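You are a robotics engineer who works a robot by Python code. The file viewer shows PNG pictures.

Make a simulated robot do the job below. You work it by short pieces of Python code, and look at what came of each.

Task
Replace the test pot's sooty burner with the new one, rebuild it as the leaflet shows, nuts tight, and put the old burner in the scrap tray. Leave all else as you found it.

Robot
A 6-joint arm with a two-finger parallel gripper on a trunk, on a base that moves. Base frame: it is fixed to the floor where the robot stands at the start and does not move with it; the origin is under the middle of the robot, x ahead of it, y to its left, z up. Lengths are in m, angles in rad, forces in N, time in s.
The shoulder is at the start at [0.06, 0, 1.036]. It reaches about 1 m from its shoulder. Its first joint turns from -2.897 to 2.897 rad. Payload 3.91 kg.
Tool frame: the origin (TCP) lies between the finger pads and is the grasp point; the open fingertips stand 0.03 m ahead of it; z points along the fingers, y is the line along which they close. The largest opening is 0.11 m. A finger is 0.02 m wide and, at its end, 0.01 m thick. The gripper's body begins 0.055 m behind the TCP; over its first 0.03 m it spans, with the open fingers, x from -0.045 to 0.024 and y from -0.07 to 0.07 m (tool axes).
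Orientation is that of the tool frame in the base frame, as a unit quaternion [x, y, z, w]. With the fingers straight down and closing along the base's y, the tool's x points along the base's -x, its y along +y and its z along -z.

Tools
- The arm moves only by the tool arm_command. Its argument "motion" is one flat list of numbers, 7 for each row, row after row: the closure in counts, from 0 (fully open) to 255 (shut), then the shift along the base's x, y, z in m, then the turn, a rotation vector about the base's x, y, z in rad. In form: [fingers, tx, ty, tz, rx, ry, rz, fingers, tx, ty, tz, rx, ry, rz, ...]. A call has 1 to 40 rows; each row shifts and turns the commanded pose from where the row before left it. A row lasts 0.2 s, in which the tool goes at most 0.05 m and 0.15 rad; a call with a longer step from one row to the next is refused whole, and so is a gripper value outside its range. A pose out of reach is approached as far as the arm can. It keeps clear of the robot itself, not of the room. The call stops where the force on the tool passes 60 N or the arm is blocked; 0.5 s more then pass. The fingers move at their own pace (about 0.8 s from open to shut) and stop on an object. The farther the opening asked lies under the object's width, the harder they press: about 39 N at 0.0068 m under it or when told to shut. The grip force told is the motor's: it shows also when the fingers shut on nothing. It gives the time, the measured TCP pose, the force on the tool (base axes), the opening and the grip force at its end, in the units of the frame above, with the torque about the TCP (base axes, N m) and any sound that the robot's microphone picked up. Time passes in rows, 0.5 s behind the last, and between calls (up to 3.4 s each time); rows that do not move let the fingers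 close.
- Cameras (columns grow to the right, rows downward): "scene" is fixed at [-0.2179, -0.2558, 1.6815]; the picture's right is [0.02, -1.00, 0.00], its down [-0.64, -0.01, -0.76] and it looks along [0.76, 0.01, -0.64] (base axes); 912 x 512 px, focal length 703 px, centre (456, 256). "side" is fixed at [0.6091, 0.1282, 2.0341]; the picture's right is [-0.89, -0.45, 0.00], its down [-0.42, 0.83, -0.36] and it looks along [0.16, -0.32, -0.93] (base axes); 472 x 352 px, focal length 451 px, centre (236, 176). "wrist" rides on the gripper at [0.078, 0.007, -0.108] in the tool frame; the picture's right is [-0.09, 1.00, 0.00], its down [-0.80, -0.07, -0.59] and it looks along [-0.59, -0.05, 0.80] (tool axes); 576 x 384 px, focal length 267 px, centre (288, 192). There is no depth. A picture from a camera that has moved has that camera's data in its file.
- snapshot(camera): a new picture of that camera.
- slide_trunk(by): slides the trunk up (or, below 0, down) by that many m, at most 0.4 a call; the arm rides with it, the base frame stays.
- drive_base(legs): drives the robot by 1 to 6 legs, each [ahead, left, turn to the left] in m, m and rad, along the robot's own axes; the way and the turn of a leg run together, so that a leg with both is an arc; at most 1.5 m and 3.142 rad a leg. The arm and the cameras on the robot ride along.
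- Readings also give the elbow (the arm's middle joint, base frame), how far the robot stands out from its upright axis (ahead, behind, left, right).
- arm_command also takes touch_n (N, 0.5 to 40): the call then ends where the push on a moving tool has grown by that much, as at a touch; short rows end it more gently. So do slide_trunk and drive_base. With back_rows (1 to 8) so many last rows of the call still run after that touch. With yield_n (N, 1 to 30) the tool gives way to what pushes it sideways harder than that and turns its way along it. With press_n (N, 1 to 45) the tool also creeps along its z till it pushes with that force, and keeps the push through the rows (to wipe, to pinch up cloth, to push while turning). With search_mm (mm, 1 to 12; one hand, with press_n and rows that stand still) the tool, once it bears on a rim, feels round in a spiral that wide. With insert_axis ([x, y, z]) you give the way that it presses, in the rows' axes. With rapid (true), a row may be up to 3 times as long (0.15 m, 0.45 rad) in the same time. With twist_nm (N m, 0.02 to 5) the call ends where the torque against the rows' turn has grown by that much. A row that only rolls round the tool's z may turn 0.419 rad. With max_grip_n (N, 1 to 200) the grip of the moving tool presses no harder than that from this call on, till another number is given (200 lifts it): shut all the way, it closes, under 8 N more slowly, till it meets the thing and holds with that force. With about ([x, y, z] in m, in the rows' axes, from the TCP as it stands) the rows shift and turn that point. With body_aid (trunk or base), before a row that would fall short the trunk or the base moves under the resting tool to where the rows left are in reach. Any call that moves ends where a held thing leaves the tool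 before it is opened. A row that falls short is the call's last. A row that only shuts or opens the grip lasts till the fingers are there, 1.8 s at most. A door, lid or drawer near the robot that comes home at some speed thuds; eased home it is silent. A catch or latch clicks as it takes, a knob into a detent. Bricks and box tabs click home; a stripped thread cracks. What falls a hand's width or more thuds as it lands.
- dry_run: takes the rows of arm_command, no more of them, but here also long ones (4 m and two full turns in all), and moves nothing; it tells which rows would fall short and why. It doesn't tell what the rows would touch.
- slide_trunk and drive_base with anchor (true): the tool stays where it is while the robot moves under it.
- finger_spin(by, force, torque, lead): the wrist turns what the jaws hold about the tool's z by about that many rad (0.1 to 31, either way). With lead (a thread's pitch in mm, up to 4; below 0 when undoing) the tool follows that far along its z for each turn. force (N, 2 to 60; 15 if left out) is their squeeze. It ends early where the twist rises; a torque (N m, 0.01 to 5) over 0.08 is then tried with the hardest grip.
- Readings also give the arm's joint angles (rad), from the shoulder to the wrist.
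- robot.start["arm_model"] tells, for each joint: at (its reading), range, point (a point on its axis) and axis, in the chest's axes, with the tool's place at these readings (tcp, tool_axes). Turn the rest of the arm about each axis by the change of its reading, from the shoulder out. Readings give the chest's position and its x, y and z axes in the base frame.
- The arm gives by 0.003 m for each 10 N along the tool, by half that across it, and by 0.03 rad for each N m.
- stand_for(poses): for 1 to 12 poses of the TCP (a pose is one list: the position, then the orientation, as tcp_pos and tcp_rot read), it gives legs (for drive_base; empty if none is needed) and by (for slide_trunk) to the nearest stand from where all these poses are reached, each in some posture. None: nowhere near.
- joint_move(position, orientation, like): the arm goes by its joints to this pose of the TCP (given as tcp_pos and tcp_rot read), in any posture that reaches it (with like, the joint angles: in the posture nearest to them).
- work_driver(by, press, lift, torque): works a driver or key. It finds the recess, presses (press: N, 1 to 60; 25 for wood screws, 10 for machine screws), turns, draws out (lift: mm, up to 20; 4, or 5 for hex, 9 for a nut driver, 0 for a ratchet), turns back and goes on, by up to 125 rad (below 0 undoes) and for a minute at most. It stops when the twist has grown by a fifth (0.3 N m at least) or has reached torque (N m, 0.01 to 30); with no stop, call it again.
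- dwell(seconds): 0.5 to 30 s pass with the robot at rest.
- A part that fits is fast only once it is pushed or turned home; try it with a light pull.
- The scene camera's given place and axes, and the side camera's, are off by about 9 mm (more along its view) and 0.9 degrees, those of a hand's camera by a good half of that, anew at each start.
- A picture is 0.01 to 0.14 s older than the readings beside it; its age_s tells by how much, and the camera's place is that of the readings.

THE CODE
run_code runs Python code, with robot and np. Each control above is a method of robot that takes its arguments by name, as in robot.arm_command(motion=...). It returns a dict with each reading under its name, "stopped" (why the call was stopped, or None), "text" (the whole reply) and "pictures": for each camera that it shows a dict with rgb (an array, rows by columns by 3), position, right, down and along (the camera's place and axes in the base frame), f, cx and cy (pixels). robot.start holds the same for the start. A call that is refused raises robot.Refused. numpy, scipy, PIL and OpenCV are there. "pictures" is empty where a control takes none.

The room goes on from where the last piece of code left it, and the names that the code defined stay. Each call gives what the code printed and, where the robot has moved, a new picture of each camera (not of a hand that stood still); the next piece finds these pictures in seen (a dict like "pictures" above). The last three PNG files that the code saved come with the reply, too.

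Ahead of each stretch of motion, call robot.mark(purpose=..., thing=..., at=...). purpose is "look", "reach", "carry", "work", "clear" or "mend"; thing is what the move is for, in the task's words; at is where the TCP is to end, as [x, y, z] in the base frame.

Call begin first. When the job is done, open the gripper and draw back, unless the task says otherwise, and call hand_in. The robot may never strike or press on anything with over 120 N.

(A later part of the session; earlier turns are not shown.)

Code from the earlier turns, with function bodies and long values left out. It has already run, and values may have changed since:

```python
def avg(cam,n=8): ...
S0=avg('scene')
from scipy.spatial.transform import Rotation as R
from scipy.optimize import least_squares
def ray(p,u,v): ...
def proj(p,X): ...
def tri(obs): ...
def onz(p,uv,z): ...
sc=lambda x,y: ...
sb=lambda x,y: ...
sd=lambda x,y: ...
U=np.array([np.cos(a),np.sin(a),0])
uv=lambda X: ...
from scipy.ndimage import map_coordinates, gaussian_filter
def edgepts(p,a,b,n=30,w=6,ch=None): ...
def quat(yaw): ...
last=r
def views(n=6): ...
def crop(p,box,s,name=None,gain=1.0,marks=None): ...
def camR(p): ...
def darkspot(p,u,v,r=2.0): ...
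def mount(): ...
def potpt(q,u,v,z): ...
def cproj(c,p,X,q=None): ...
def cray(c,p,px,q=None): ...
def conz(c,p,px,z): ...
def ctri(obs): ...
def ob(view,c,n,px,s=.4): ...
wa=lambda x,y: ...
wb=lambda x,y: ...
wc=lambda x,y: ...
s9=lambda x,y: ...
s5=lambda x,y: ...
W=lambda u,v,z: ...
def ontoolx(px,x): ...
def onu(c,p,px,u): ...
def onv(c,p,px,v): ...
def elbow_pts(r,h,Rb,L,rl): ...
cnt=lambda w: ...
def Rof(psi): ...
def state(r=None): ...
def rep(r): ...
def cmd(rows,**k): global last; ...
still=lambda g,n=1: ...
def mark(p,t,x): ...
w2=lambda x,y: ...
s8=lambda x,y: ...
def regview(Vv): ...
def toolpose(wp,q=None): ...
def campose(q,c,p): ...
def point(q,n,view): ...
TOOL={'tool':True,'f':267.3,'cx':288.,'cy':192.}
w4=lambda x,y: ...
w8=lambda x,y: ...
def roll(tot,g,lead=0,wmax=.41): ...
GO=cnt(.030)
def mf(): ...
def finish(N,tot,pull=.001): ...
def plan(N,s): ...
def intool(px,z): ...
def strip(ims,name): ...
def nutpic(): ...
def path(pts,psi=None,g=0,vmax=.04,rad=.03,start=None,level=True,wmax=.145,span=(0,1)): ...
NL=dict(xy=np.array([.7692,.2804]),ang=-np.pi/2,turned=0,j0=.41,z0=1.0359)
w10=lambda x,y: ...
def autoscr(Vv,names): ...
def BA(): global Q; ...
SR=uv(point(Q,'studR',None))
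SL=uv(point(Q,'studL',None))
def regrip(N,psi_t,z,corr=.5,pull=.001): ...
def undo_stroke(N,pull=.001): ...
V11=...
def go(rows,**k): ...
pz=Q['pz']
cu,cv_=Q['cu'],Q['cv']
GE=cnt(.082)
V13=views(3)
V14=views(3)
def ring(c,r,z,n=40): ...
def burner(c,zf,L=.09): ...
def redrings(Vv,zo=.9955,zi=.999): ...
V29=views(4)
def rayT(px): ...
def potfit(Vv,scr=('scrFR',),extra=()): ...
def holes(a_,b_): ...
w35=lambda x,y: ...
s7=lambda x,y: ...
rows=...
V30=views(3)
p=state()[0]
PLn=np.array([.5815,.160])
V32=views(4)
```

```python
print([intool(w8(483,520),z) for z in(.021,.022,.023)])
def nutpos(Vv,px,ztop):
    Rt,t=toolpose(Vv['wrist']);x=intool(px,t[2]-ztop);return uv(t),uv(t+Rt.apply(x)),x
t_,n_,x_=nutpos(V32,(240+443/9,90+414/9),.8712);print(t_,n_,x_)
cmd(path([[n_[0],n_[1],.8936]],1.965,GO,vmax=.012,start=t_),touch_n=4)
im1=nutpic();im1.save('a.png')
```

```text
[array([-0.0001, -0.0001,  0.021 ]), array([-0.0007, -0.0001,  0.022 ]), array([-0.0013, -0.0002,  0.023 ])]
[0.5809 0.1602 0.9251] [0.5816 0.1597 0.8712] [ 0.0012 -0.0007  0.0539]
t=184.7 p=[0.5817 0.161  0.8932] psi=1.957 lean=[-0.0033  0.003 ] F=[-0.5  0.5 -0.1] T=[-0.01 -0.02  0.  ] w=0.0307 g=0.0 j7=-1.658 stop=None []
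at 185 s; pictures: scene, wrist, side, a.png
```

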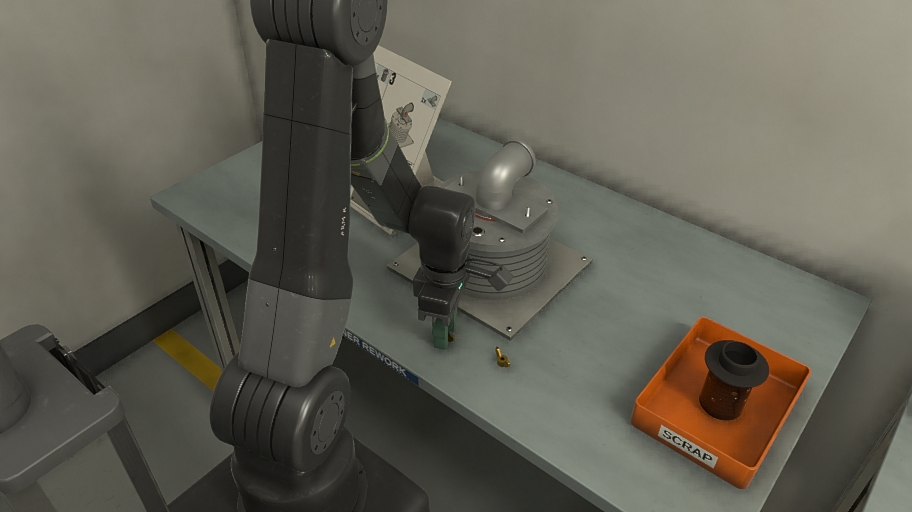

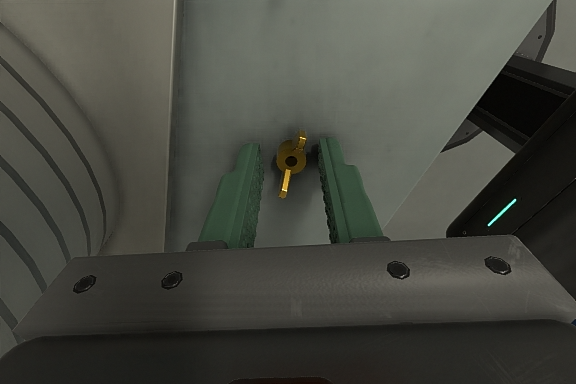

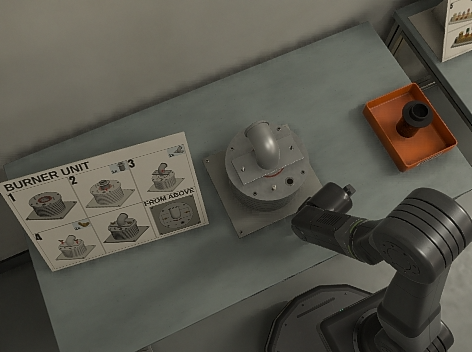

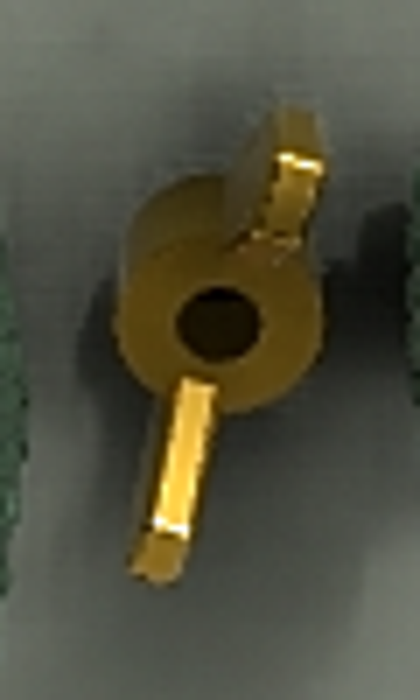

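```python
n7=lambda x,y:(260+x/7,115+y/7)
x_=intool(n7(219,324),.0214);print(x_);Rt=state()[2];d=Rt.apply([x_[0],x_[1],0]);d[2]=0
cmd([[GO,*d,0,0,.008]]+still(255,3));im2=nutpic();NL['pick']=state()
p=state()[0];mark('carry','left wing nut: onto its stud',[*NL['xy'],1.040])
go(path([[p[0],p[1],1.04],[.72,.278,1.08],[*NL['xy'],1.075],[*NL['xy'],1.0595]],3.37,255,rad=.06,span=(.2,.92)))
V33=views(4)
strip([im2,crop(V33['wrist'],(260,115,320,215),7,None,1.3),crop(V11['wrist'],(260,115,320,215),7,None,1.3)],'a.png')
strip([crop(V33['scene'],(440,150,485,200),13,None,1.4),crop(V11['scene'],(440,150,485,200),13,None,1.4)],'b.png')
for Vv in(NL['offview'],V11,V33):
    Rt,t=potfit(Vv,('scrBL','scrFL'));print('  stud in tool',Rt.inv().apply(W(*SL)-t))
```

```text
[0.0019 0.0006 0.0214]
t=186.3 p=[0.5811 0.1568 0.8953] psi=1.967 lean=[ 0.0029 -0.0049] F=[-1.6 -0.1  5.6] T=[0.01 0.02 0.01] w=0.0138 g=38.9 j7=-1.656 stop=None ['mean force: [-0.37, 0.35, 1.39]']
t=190.6 p=[0.7696 0.2802 1.0577] psi=3.374 lean=[-0.0081 -0.0017] F=[0.6 0.4 0.2] T=[-0.02  0.02  0.01] w=0.0138 g=39.5 j7=-2.958 stop=None []
fit 10 [0.7679 0.278  1.044 ] [ 0.0052 -0.0031] 20.93
  stud in tool [ 0.0015 -0.0019  0.0231]
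fit 9 [0.7689 0.2774 1.0603] [ 0.0069 -0.0044] 22.48
  stud in tool [ 0.0007 -0.0029  0.0394]
fit 10 [0.7687 0.2785 1.0586] [-0.0061 -0.0005] 25.53
  stud in tool [ 0.001  -0.0015  0.0377]
at 191 s; pictures: scene, wrist, side, a.png, b.png
```

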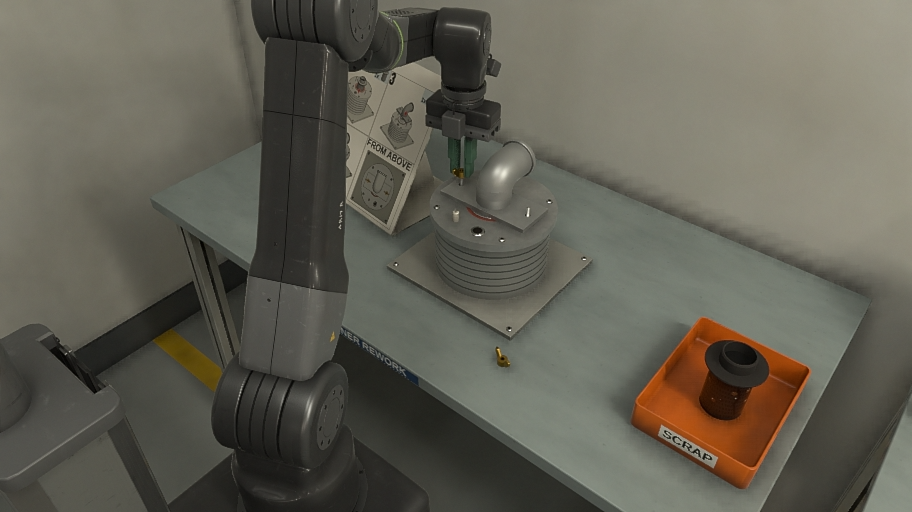

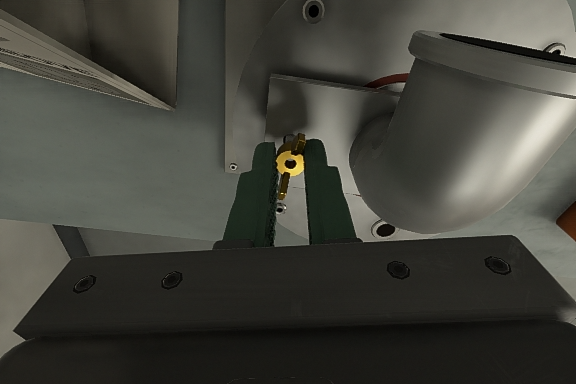

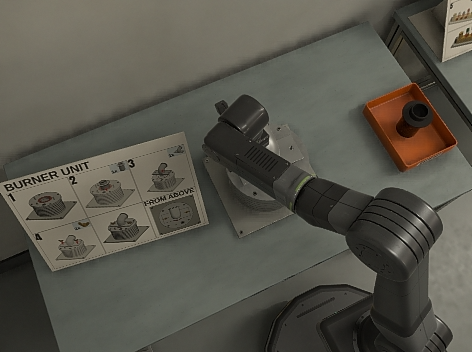

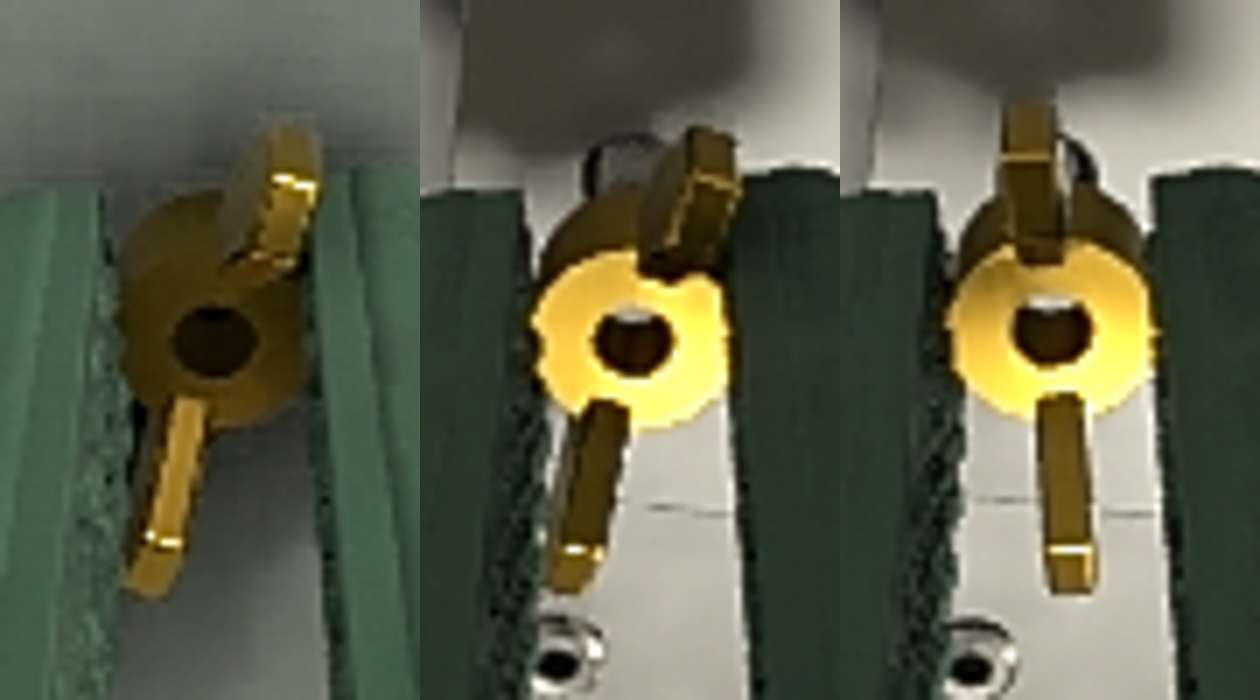

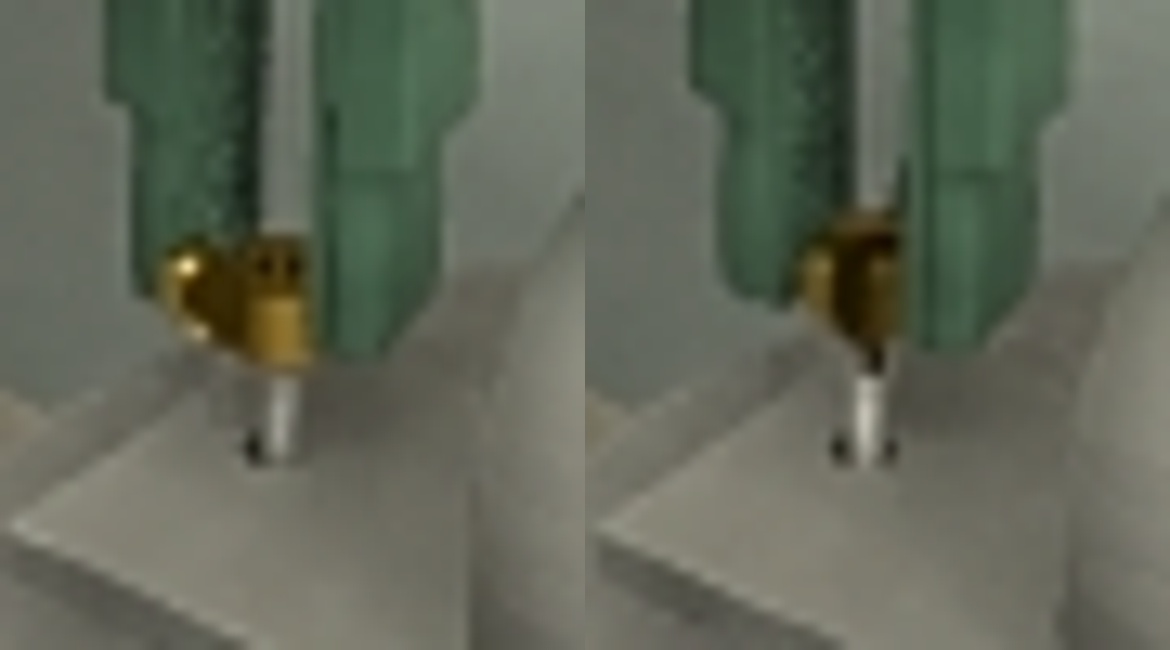

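```python
tilt=np.cross(W(-.007,-.001,-1),[0,0,-1])
cmd([[255,*W(-.0002,0,-.002),*tilt]]+[[255,0,0,-.002,0,0,0]]*6+[[255,0,0,-.001,0,0,0]]*9,touch_n=3.5)
V34=views(3);strip([crop(V34['wrist'],(260,115,320,215),7,None,1.3),crop(NL['offview']['wrist'],(260,115,320,215),7,None,1.3)],'a.png')
```

```text
t=192.5 p=[0.7687 0.28   1.0485] psi=3.372 lean=[0.0054 0.0026] F=[ 3.3 -0.8 -0.8] T=[-0.   -0.09  0.01] w=0.0138 g=38.7 j7=-2.958 stop=stopped in row 7: the force on the tool changed by as much as was asked; the commanded pose now lies on the row's line, as far along as the tool got ["stopped in row 7: the force on the tool changed by as much as was asked; the commanded pose now lies on the row's line, as far along as the tool got"]
at 192 s; pictures: scene, wrist, side, a.png
```

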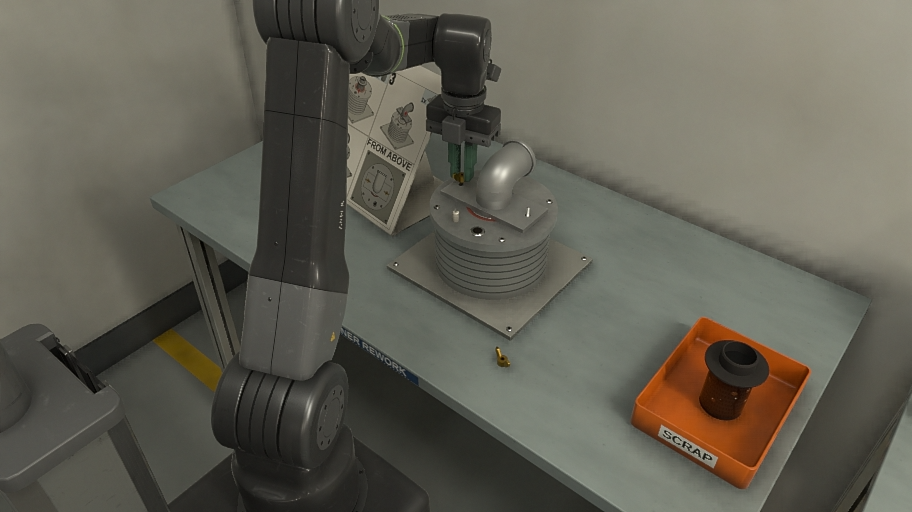

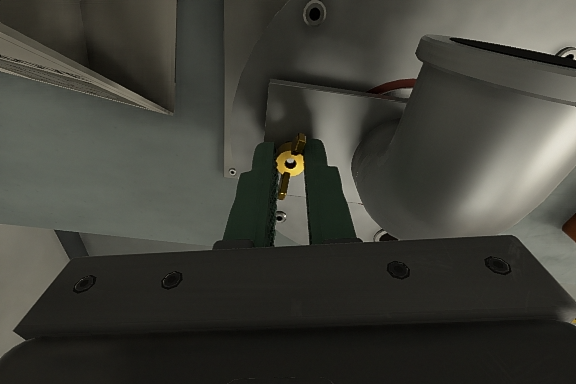

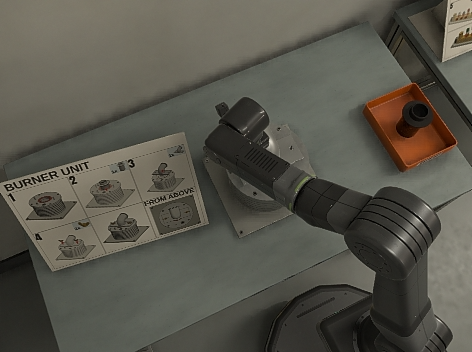

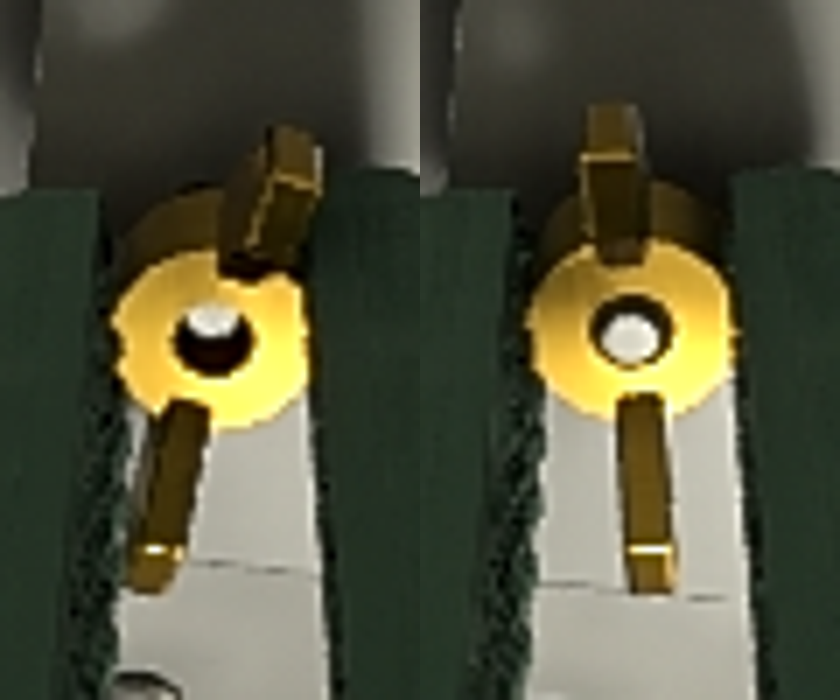

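```python
cmd([[255,*W(.0007,-.0001,0),0,0,0]]+[[255,0,0,-.001,0,0,0]]*11,touch_n=5)
V34=views(3);strip([crop(V34['wrist'],(260,115,320,215),7,None,1.3),crop(NL['offview']['wrist'],(260,115,320,215),7,None,1.3)],'a.png')
```

```text
t=194.8 p=[0.7708 0.281  1.0437] psi=3.372 lean=[0.0027 0.0035] F=[-1.7  0.3 -0.6] T=[ 0.01 -0.04  0.  ] w=0.0138 g=38.3 j7=-2.96 stop=stopped in row 9: the force on the tool changed by as much as was asked; the commanded pose now lies on the row's line, as far along as the tool got ["stopped in row 9: the force on the tool changed by as much as was asked; the commanded pose now lies on the row's line, as far along as the tool got"]
at 195 s; pictures: scene, wrist, side, a.png
```

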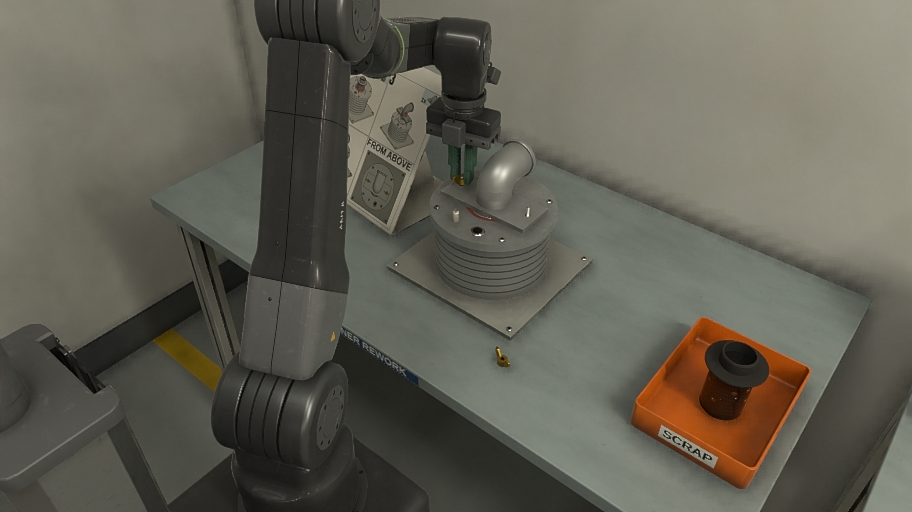

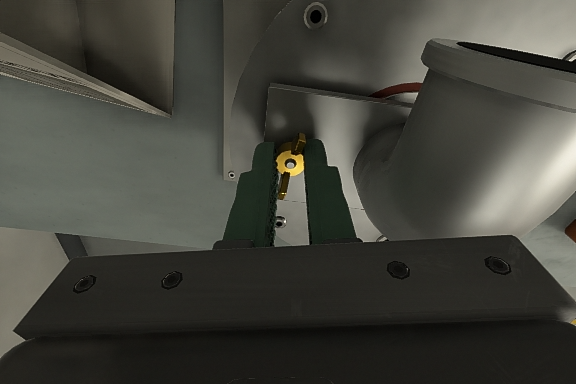

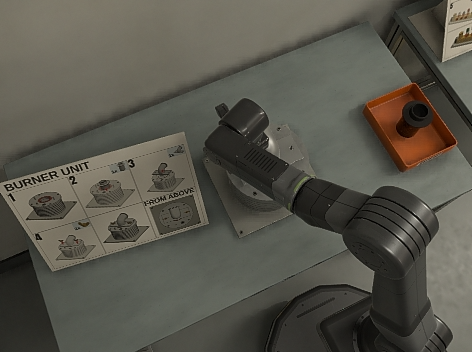

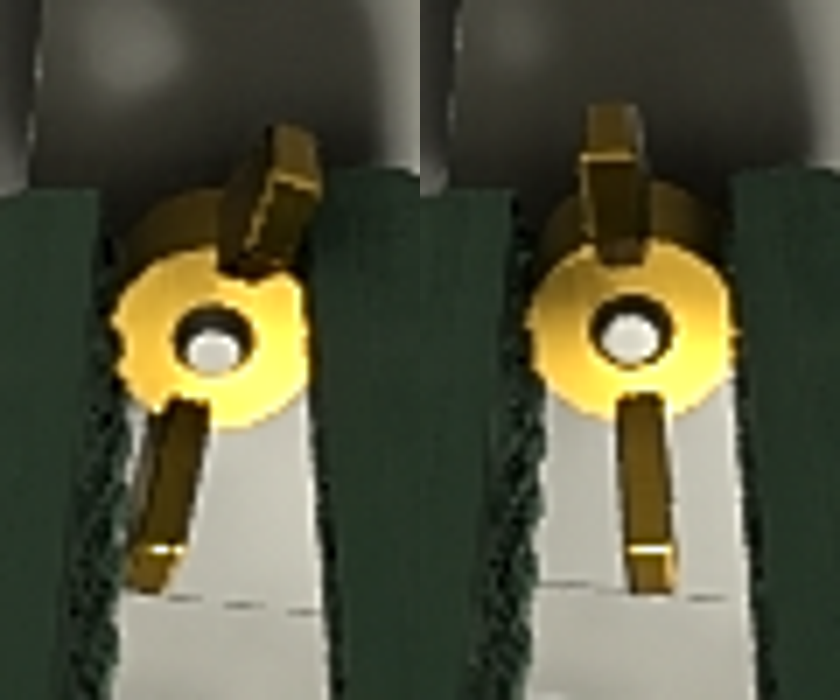

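```python
mark('work','left wing nut: screw on',[*NL['xy'],1.036])
psi=state()[1];en=NL['j0']-2.96
cmd([[255,*W(-.0002,0,-.0012),0,0,0]]+roll(en-psi,255,.001,wmax=.35)+still(255,2),twist_nm=.3);print(mf());im1=nutpic()
e=state()[1];NL['ang']=e-.375;NL['on']=psi-e
if not last['stopped']:
    cmd([[255,0,0,max(mf()[2],0)*.0003+.0012,0,0,0]]+still(255,3));print(mf())
strip([im1,nutpic()],'a.png')
```

```text
t=199.1 p=[0.7703 0.2816 1.0426] psi=-2.550 lean=[0.0013 0.0084] F=[0.2 0.7 5.1] T=[0. 0. 0.] w=0.0139 g=39.4 j7=2.96 stop=None ['mean force: [1.24, 0.47, 4.1]']
[0.6878 1.1338 4.1   ]
t=200.0 p=[0.7704 0.2817 1.0426] psi=-2.550 lean=[-0.0003  0.0072] F=[-1.9 -1.2 -3.1] T=[ 0.05 -0.08 -0.03] w=0.0139 g=38.8 j7=2.958 stop=None ['mean force: [-1.44, 0.56, -2.44]']
[-1.4795 -0.4453 -2.44  ]
at 200 s; pictures: scene, wrist, side, a.png
```

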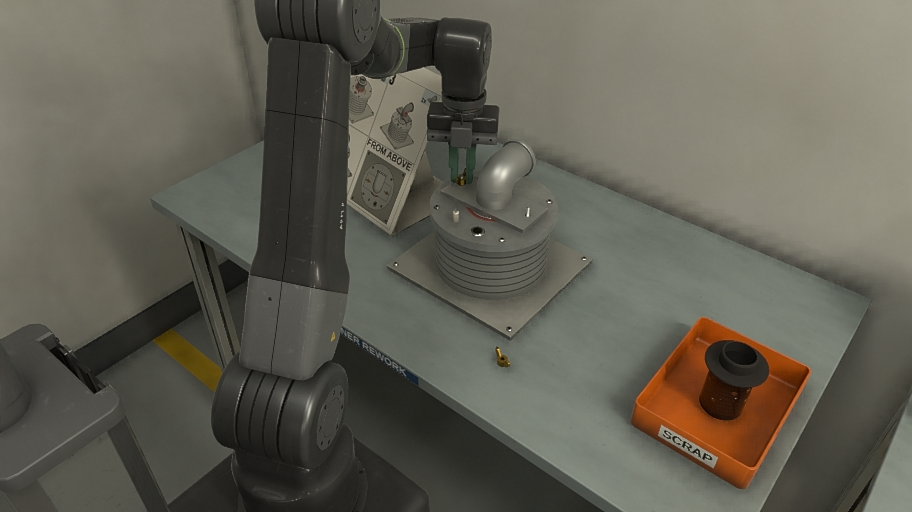

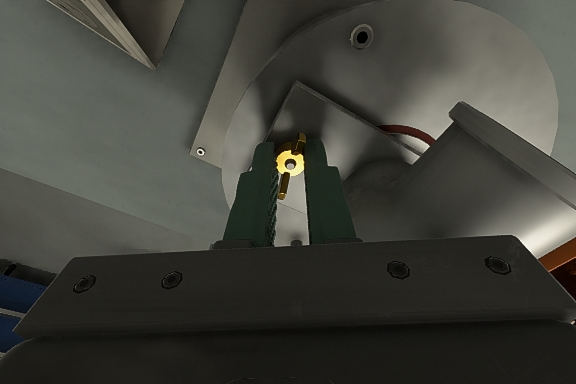

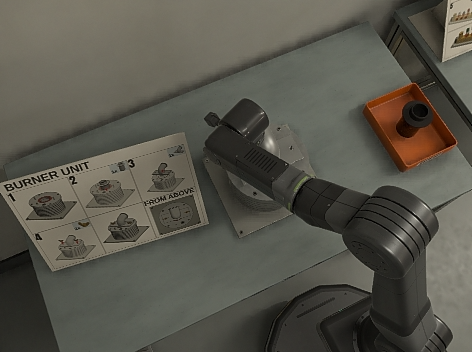

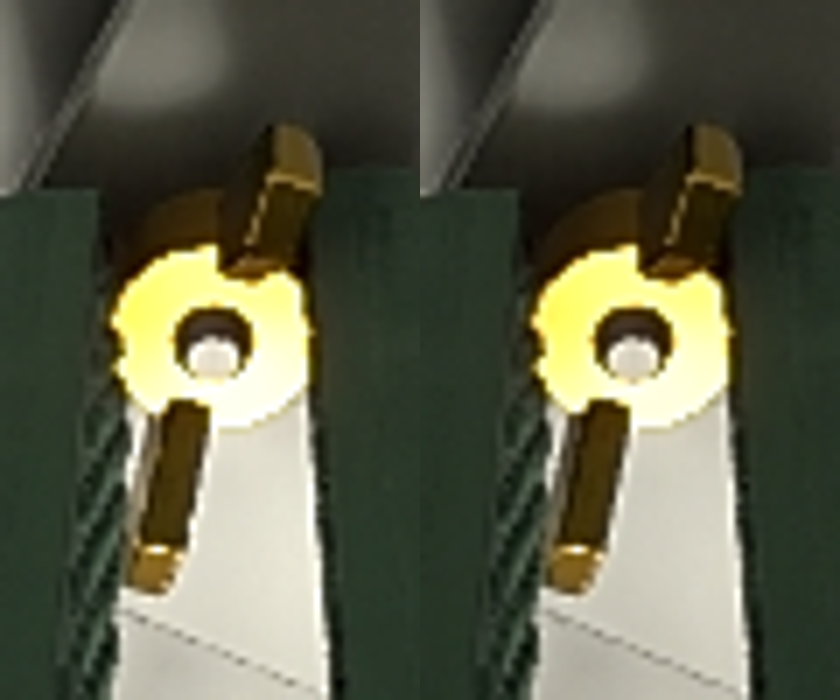

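```python
def on_stroke(N,pull=0,wmax=.41,tw=.15):
    st,en,d=plan(N,-1)
    cmd(regrip(N,st,1.0366+.001*max(0,4-N['on']/2/np.pi),pull=pull))
    if last['stopped'] or np.linalg.norm(last['ft_force'])>4: return 'trouble'
    psi=state()[1];d+=st-psi
    cmd(still(255)+roll(en-psi,255,.001,wmax=wmax),twist_nm=tw)
    e=state()[1];N['on']+=psi-e;N['ang']=e+d;N['d']=d
    print('  turns on',N['on']/2/np.pi,'delta',d,'nut angle',N['ang'])
    return 'stop' if last['stopped'] else 'on'
ims=[]
for i in range(3):
    s=on_stroke(NL,pull=.001 if i==0 else 0,wmax=.41 if i<2 else .3);print(s);ims.append(nutpic())
    if s!='on':break
strip(ims,'a.png')
```

```text
t=204.7 p=[0.7691 0.2804 1.0418] psi=3.372 lean=[0. 0.] F=[-0.2 -0.1  0.3] T=[-0.    0.02  0.02] w=0.0301 g=0.1 j7=-2.957 stop=None []
t=209.0 p=[0.7699 0.2803 1.041 ] psi=-2.552 lean=[0.0004 0.0028] F=[-0.7  1.   2.4] T=[ 0.05 -0.03  0.02] w=0.0147 g=39.4 j7=2.964 stop=None []
  turns on 1.8853496378018324 delta -0.013805169764028236 nut angle -2.566210943565653
on
t=213.5 p=[0.769  0.2797 1.039 ] psi=3.372 lean=[0.0036 0.0017] F=[-0.5  0.6 -0.1] T=[-0.02 -0.04  0.01] w=0.0298 g=0.0 j7=-2.958 stop=None []
t=217.7 p=[0.7697 0.2805 1.0376] psi=-2.552 lean=[-0.0007  0.0044] F=[-0.7  3.9  4.7] T=[0.   0.   0.04] w=0.0141 g=39.3 j7=2.96 stop=None []
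  turns on 2.8281844253451283 delta 0.34537267949344663 nut angle -2.207031320575889
on
t=221.7 p=[0.7684 0.2789 1.0376] psi=1.298 lean=[ 0.0005 -0.0028] F=[ 0.1  0.6 -0.9] T=[-0.03  0.02 -0.01] w=0.0299 g=0.1 j7=-0.887 stop=None []
t=225.5 p=[0.771  0.2808 1.0377] psi=-2.552 lean=[0.0021 0.004 ] F=[4.1 2.9 0.6] T=[ 0.18 -0.11  0.02] w=0.0138 g=39.0 j7=2.965 stop=None []
  turns on 3.4409749298428727 delta -0.3633114052477977 nut angle -2.9157149612254916
on
at 225 s; pictures: scene, wrist, side, a.png
```

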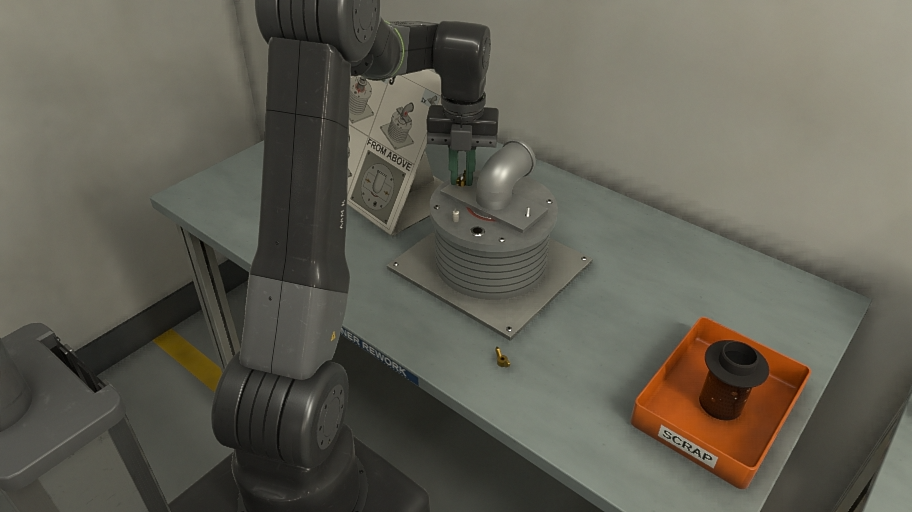

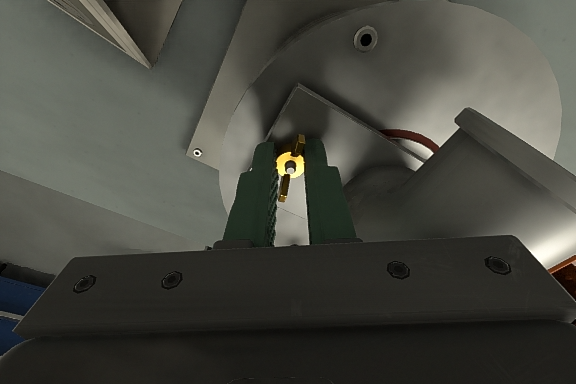

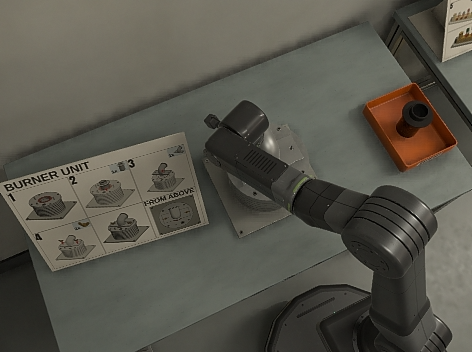

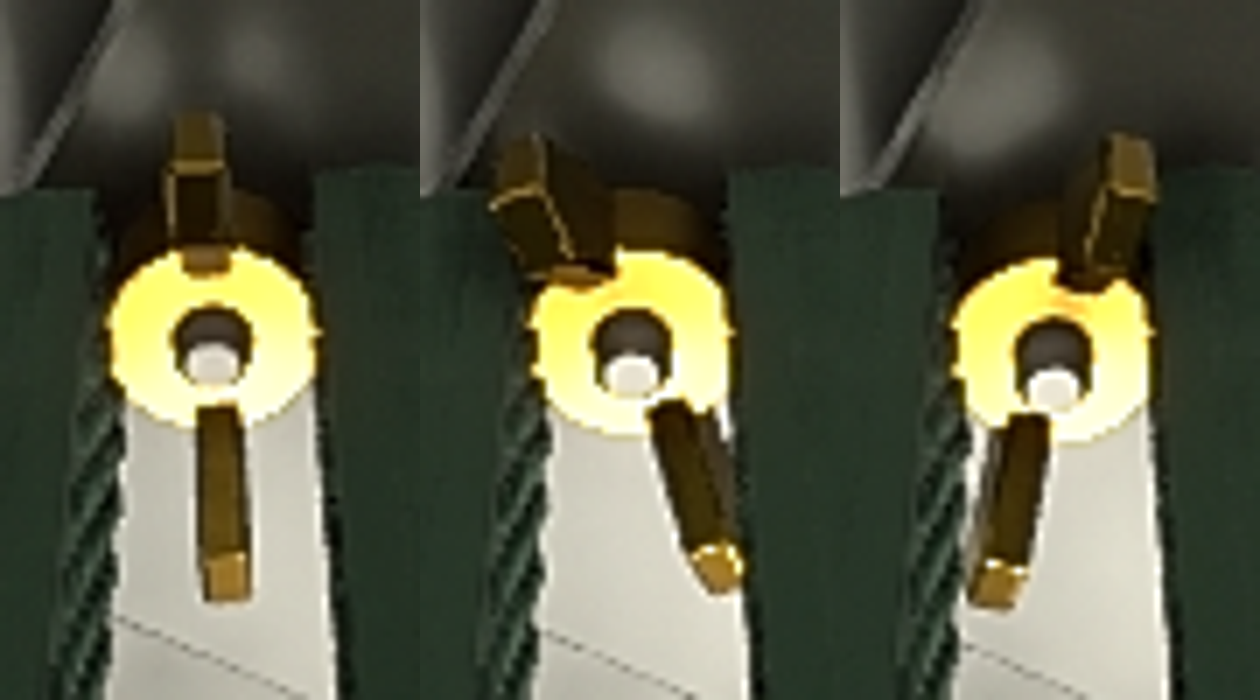

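```python
s=on_stroke(NL,wmax=.2,tw=.12);print(s);V35=views(3)
crop(V35['wrist'],(200,80,400,230),6,'a.png',1.3);crop(V35['scene'],(420,130,570,260),7,'b.png',1.4)
```

```text
t=230.8 p=[0.7673 0.2792 1.0379] psi=3.372 lean=[0.0027 0.0035] F=[-0.5 -1.3  0.6] T=[-0.03  0.    0.03] w=0.0296 g=0.0 j7=-2.958 stop=None []
t=238.0 p=[0.7673 0.2787 1.0371] psi=-2.544 lean=[0.0044 0.0007] F=[ 1.  -1.1  0.5] T=[-0.02  0.01  0.02] w=0.015 g=38.8 j7=2.96 stop=None []
  turns on 4.382538482324534 delta -0.004134546433493647 nut angle -2.5485479327744986
on
at 238 s; pictures: scene, wrist, side, a.png, b.png
```

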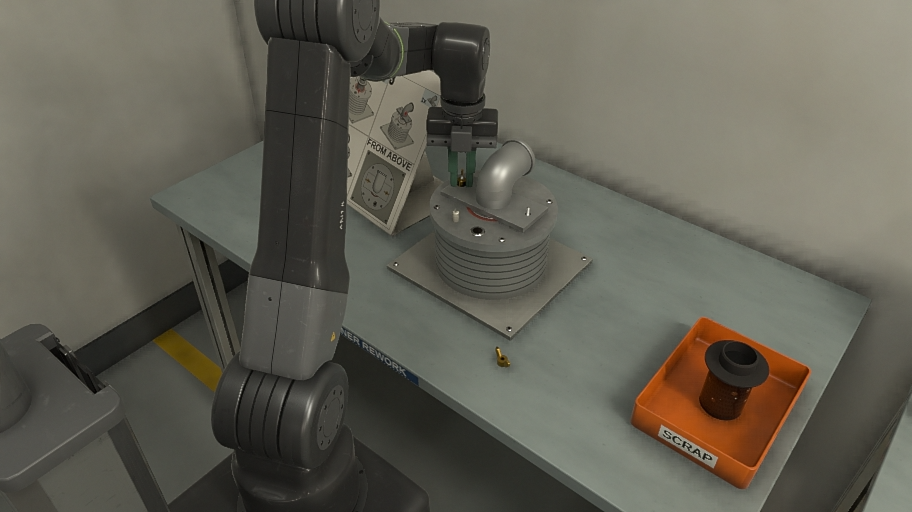

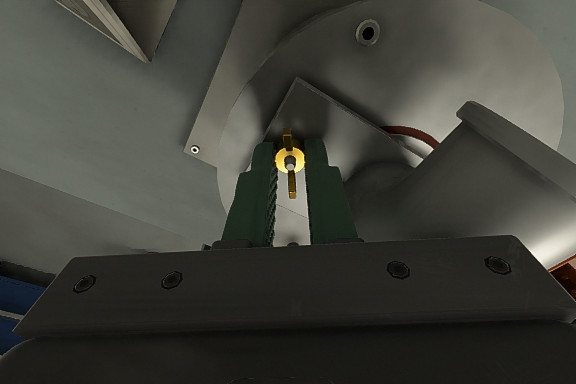

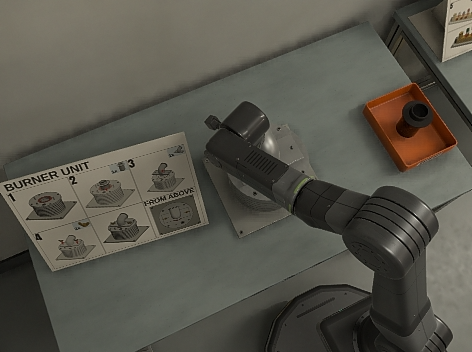

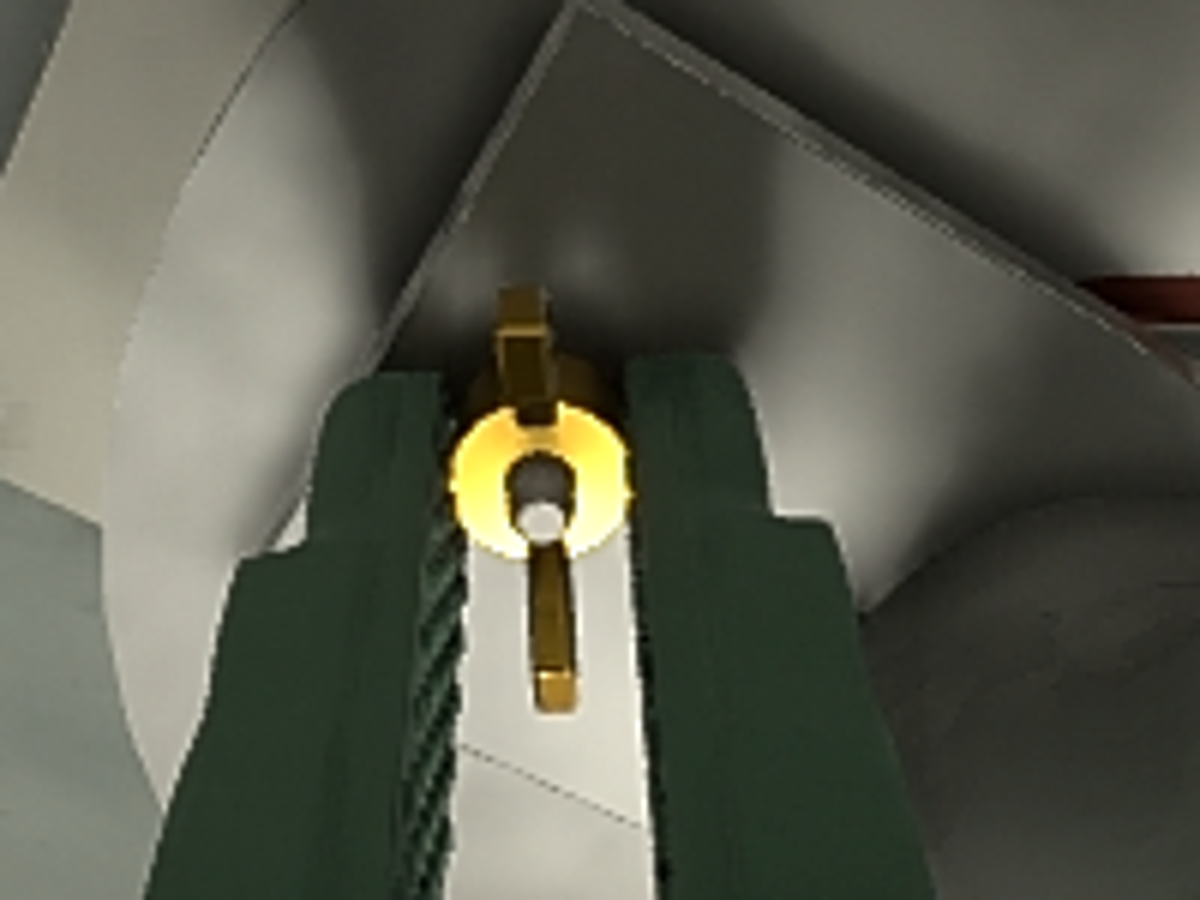

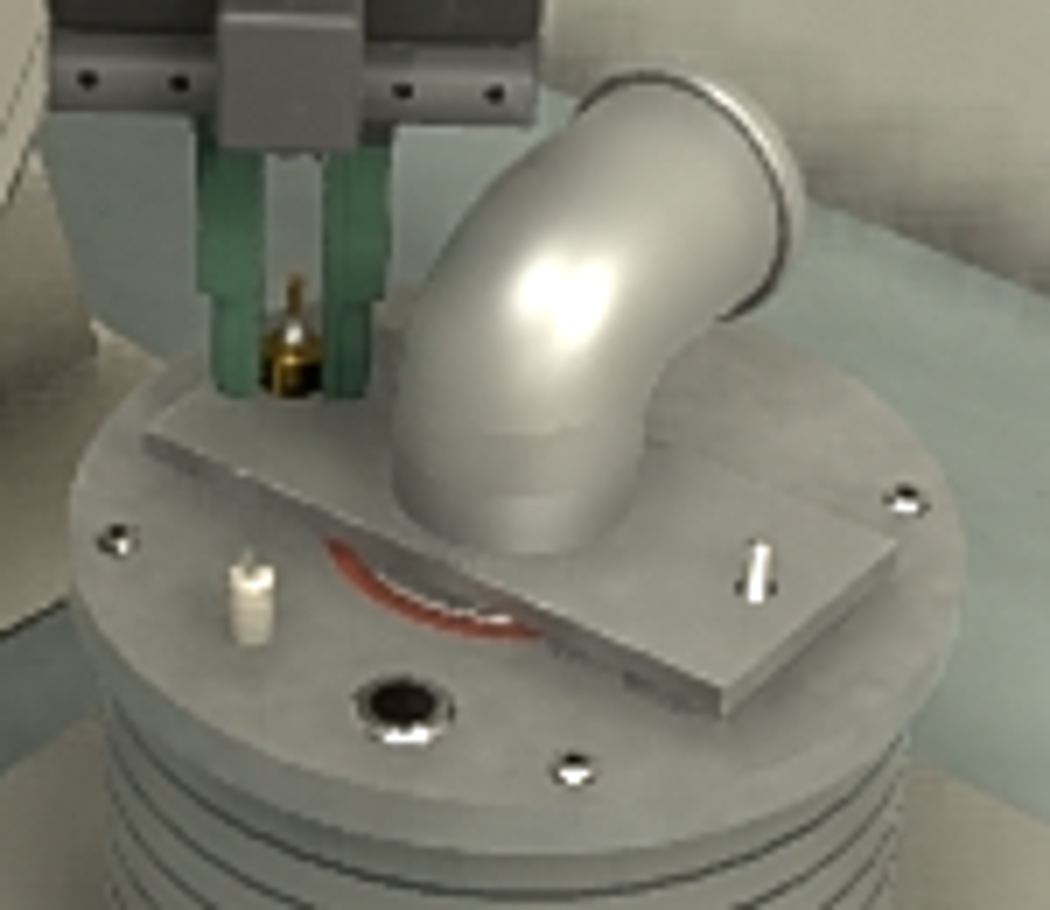

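```python
def shift(p0,p1,c,r=6):
    g0=gaussian_filter(p0['rgb'].astype(float).mean(2),.6);g1=gaussian_filter(p1['rgb'].astype(float).mean(2),.6)
    X,Y=np.meshgrid(np.arange(-r,r+.1,.5)+c[0]-.5,np.arange(-r,r+.1,.5)+c[1]-.5);A=map_coordinates(g0,[Y,X],order=3)
    sub=g1[int(c[1])-20:int(c[1])+20,int(c[0])-20:int(c[0])+20];X=X-int(c[0])+20;Y=Y-int(c[1])+20
    f=lambda x:((map_coordinates(sub,[Y+x[1],X+x[0]],order=3)-A.mean())*(1+x[2])+x[3]-(A-A.mean())).ravel()
    return min((least_squares(f,[0,y0,0,0],diff_step=None) for y0 in(0.01,-1.5,1)),key=lambda s:s.cost).x[:2]
PTS={'FR':(s7(722,700),W(cu-.0357,cv_-.0835,pz-.002)),'BR':(s7(885,556),W(cu+.0357,cv_-.0835,pz-.002)),'FL':(s7(152,432),W(cu-.0357,cv_+.0835,pz-.002)),'lipR':(s7(795,240),W(cu+.067,cv_-.031,pz+.047)),'lipT':(s7(660,85),W(cu+.067,cv_+.012,pz+.075)),'lipB':(s7(745,315),W(cu+.067,cv_-.02,pz+.025))}
def tiltrep(Vv,ref):
    out={}
    for k,(c,X) in PTS.items():
        s_=shift(ref,Vv['scene'],c,4.5);piv=W(cu,cv_+.041,.999)
        m=cproj('scene',S0,piv+R.from_rotvec(-U*.01).apply(X-piv))-cproj('scene',S0,X);out[k]=s_;print(k,s_.round(2),'per 0.01 rad',m.round(2))
    return out
print('V33 vs start');tiltrep(V33,S0);print('now vs V33');tiltrep(V35,V33['scene'])
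strip([crop(S0,(495,135,555,240),7,None,1.4),crop(V34['scene'],(495,135,555,240),7,None,1.4),crop(V35['scene'],(495,135,555,240),7,None,1.4)],'a.png')
```

```text
V33 vs start
FR [ 0.46 -0.17] per 0.01 rad [ 0.03 -0.64]
BR [-0.09 -0.05] per 0.01 rad [ 0.05 -0.63]
FL [-0.83  0.46] per 0.01 rad [-0.02  0.2 ]
lipR [-0.53 -0.29] per 0.01 rad [-0.23 -0.49]
lipT [-0.61  0.08] per 0.01 rad [-0.39 -0.32]
lipB [-0.7   0.05] per 0.01 rad [-0.13 -0.37]
now vs V33
FR [ 0.43 -1.23] per 0.01 rad [ 0.03 -0.64]
BR [-0.11 -1.  ] per 0.01 rad [ 0.05 -0.63]
FL [0.22 0.31] per 0.01 rad [-0.02  0.2 ]
lipR [-0.53 -0.54] per 0.01 rad [-0.23 -0.49]
lipT [-0.39 -0.67] per 0.01 rad [-0.39 -0.32]
lipB [ 0.06 -1.17] per 0.01 rad [-0.13 -0.37]
at 238 s; pictures: a.png
```

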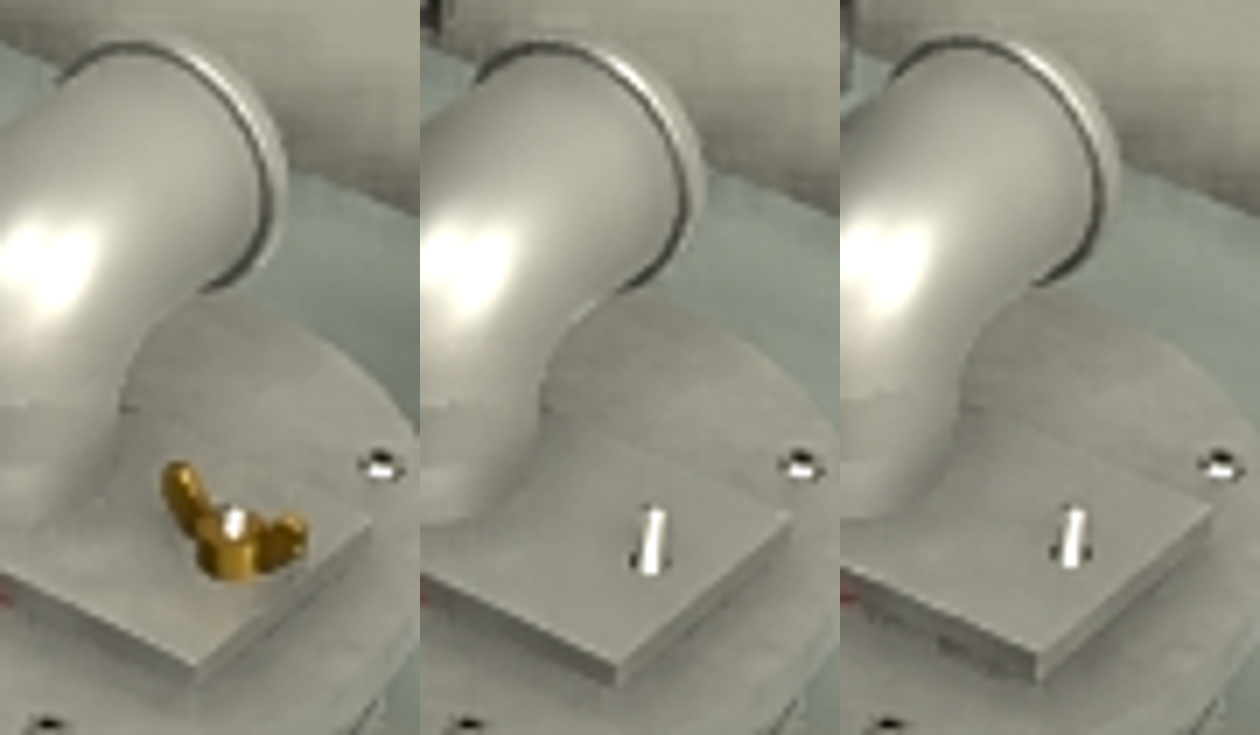

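```python
mark('mend','left wing nut: back off till the flange lies flat',[*NL['xy'],1.037])
def turn(N,tot,wmax=.3,**k):
    psi=state()[1];cmd(roll(tot,255,.001,wmax=wmax),**k);e=state()[1];N['on']+=psi-e;N['ang']+=e-psi;print('  turns on',round(N['on']/2/np.pi,3),'nut angle',round(N['ang'],3))
turn(NL,1.4);V36=views(6);tiltrep(V36,V33['scene']);print('vs tipped');tiltrep(V36,V35['scene'])
```

```text
t=239.5 p=[0.77   0.2788 1.0365] psi=-1.146 lean=[0. 0.] F=[ 5.9 -2.2  0.1] T=[-0.06 -0.1  -0.06] w=0.015 g=38.7 j7=1.559 stop=None []
  turns on 4.16 nut angle -1.15
FR [ 0.18 -0.5 ] per 0.01 rad [ 0.03 -0.64]
BR [-0.02 -0.6 ] per 0.01 rad [ 0.05 -0.63]
FL [0.21 0.28] per 0.01 rad [-0.02  0.2 ]
lipR [-0.25 -0.19] per 0.01 rad [-0.23 -0.49]
lipT [-0.27 -0.37] per 0.01 rad [-0.39 -0.32]
lipB [-0.08 -0.63] per 0.01 rad [-0.13 -0.37]
vs tipped
FR [-0.24  0.69] per 0.01 rad [ 0.03 -0.64]
BR [-0.08  0.56] per 0.01 rad [ 0.05 -0.63]
FL [-0.1  -0.05] per 0.01 rad [-0.02  0.2 ]
lipR [0.28 0.18] per 0.01 rad [-0.23 -0.49]
lipT [0.12 0.29] per 0.01 rad [-0.39 -0.32]
lipB [-0.2   0.56] per 0.01 rad [-0.13 -0.37]
at 240 s; pictures: scene, wrist, side
```

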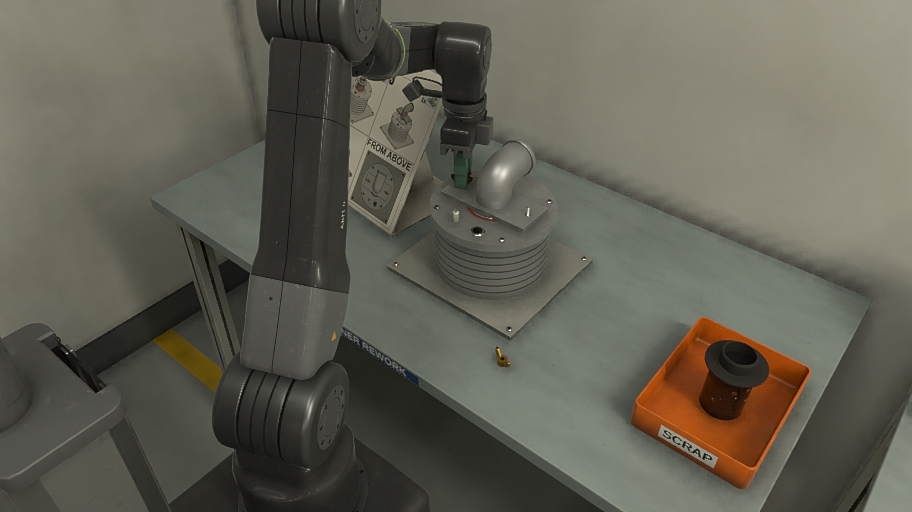

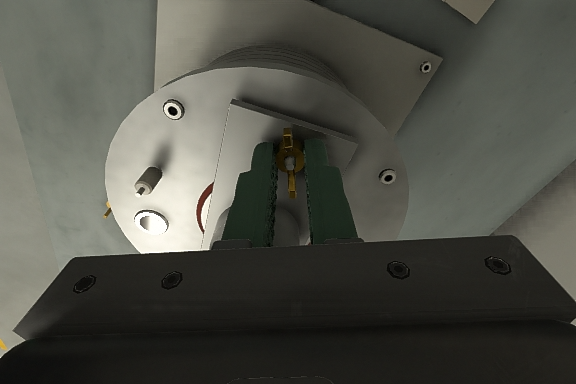

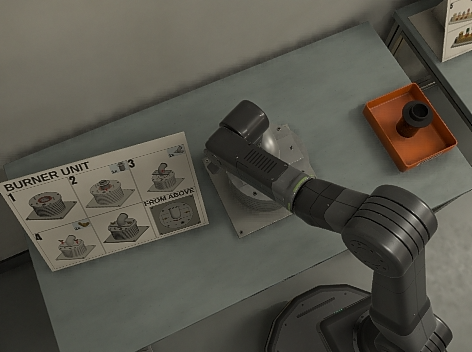

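```python
psi=state()[1];n=9
cmd([[255,*W(.0017/n,.001/n,.0002/n),0,0,1.2/n]]*n);e=state()[1];NL['on']+=psi-e;NL['ang']+=e-psi;print(NL['on']/2/np.pi,NL['ang'])
V37=views(6);tiltrep(V37,V33['scene']);print('vs half');tiltrep(V37,V36['scene'])
strip([crop(V34['scene'],(495,135,555,240),7,None,1.4),crop(V37['scene'],(495,135,555,240),7,None,1.4)],'a.png');crop(V37['wrist'],(60,60,400,250),4,'b.png',1.3)
```

```text
t=241.7 p=[0.771  0.2806 1.0364] psi=0.058 lean=[-0.0012 -0.0026] F=[ 5.  -1.3 -1.1] T=[-0.05 -0.21 -0.02] w=0.015 g=39.0 j7=0.36 stop=None []
3.968399946968972 0.05356122770844807
FR [ 0.02 -0.1 ] per 0.01 rad [ 0.03 -0.64]
BR [-0.04 -0.06] per 0.01 rad [ 0.05 -0.63]
FL [-0.1  0. ] per 0.01 rad [-0.02  0.2 ]
lipR [-0.01 -0.08] per 0.01 rad [-0.23 -0.49]
lipT [ 0.03 -0.11] per 0.01 rad [-0.39 -0.32]
lipB [ 0.01 -0.09] per 0.01 rad [-0.13 -0.37]
vs half
FR [-0.16  0.37] per 0.01 rad [ 0.03 -0.64]
BR [-0.05  0.54] per 0.01 rad [ 0.05 -0.63]
FL [-0.17 -0.21] per 0.01 rad [-0.02  0.2 ]
lipR [0.23 0.17] per 0.01 rad [-0.23 -0.49]
lipT [0.28 0.25] per 0.01 rad [-0.39 -0.32]
lipB [0.24 0.39] per 0.01 rad [-0.13 -0.37]
at 242 s; pictures: scene, wrist, side, a.png, b.png
```

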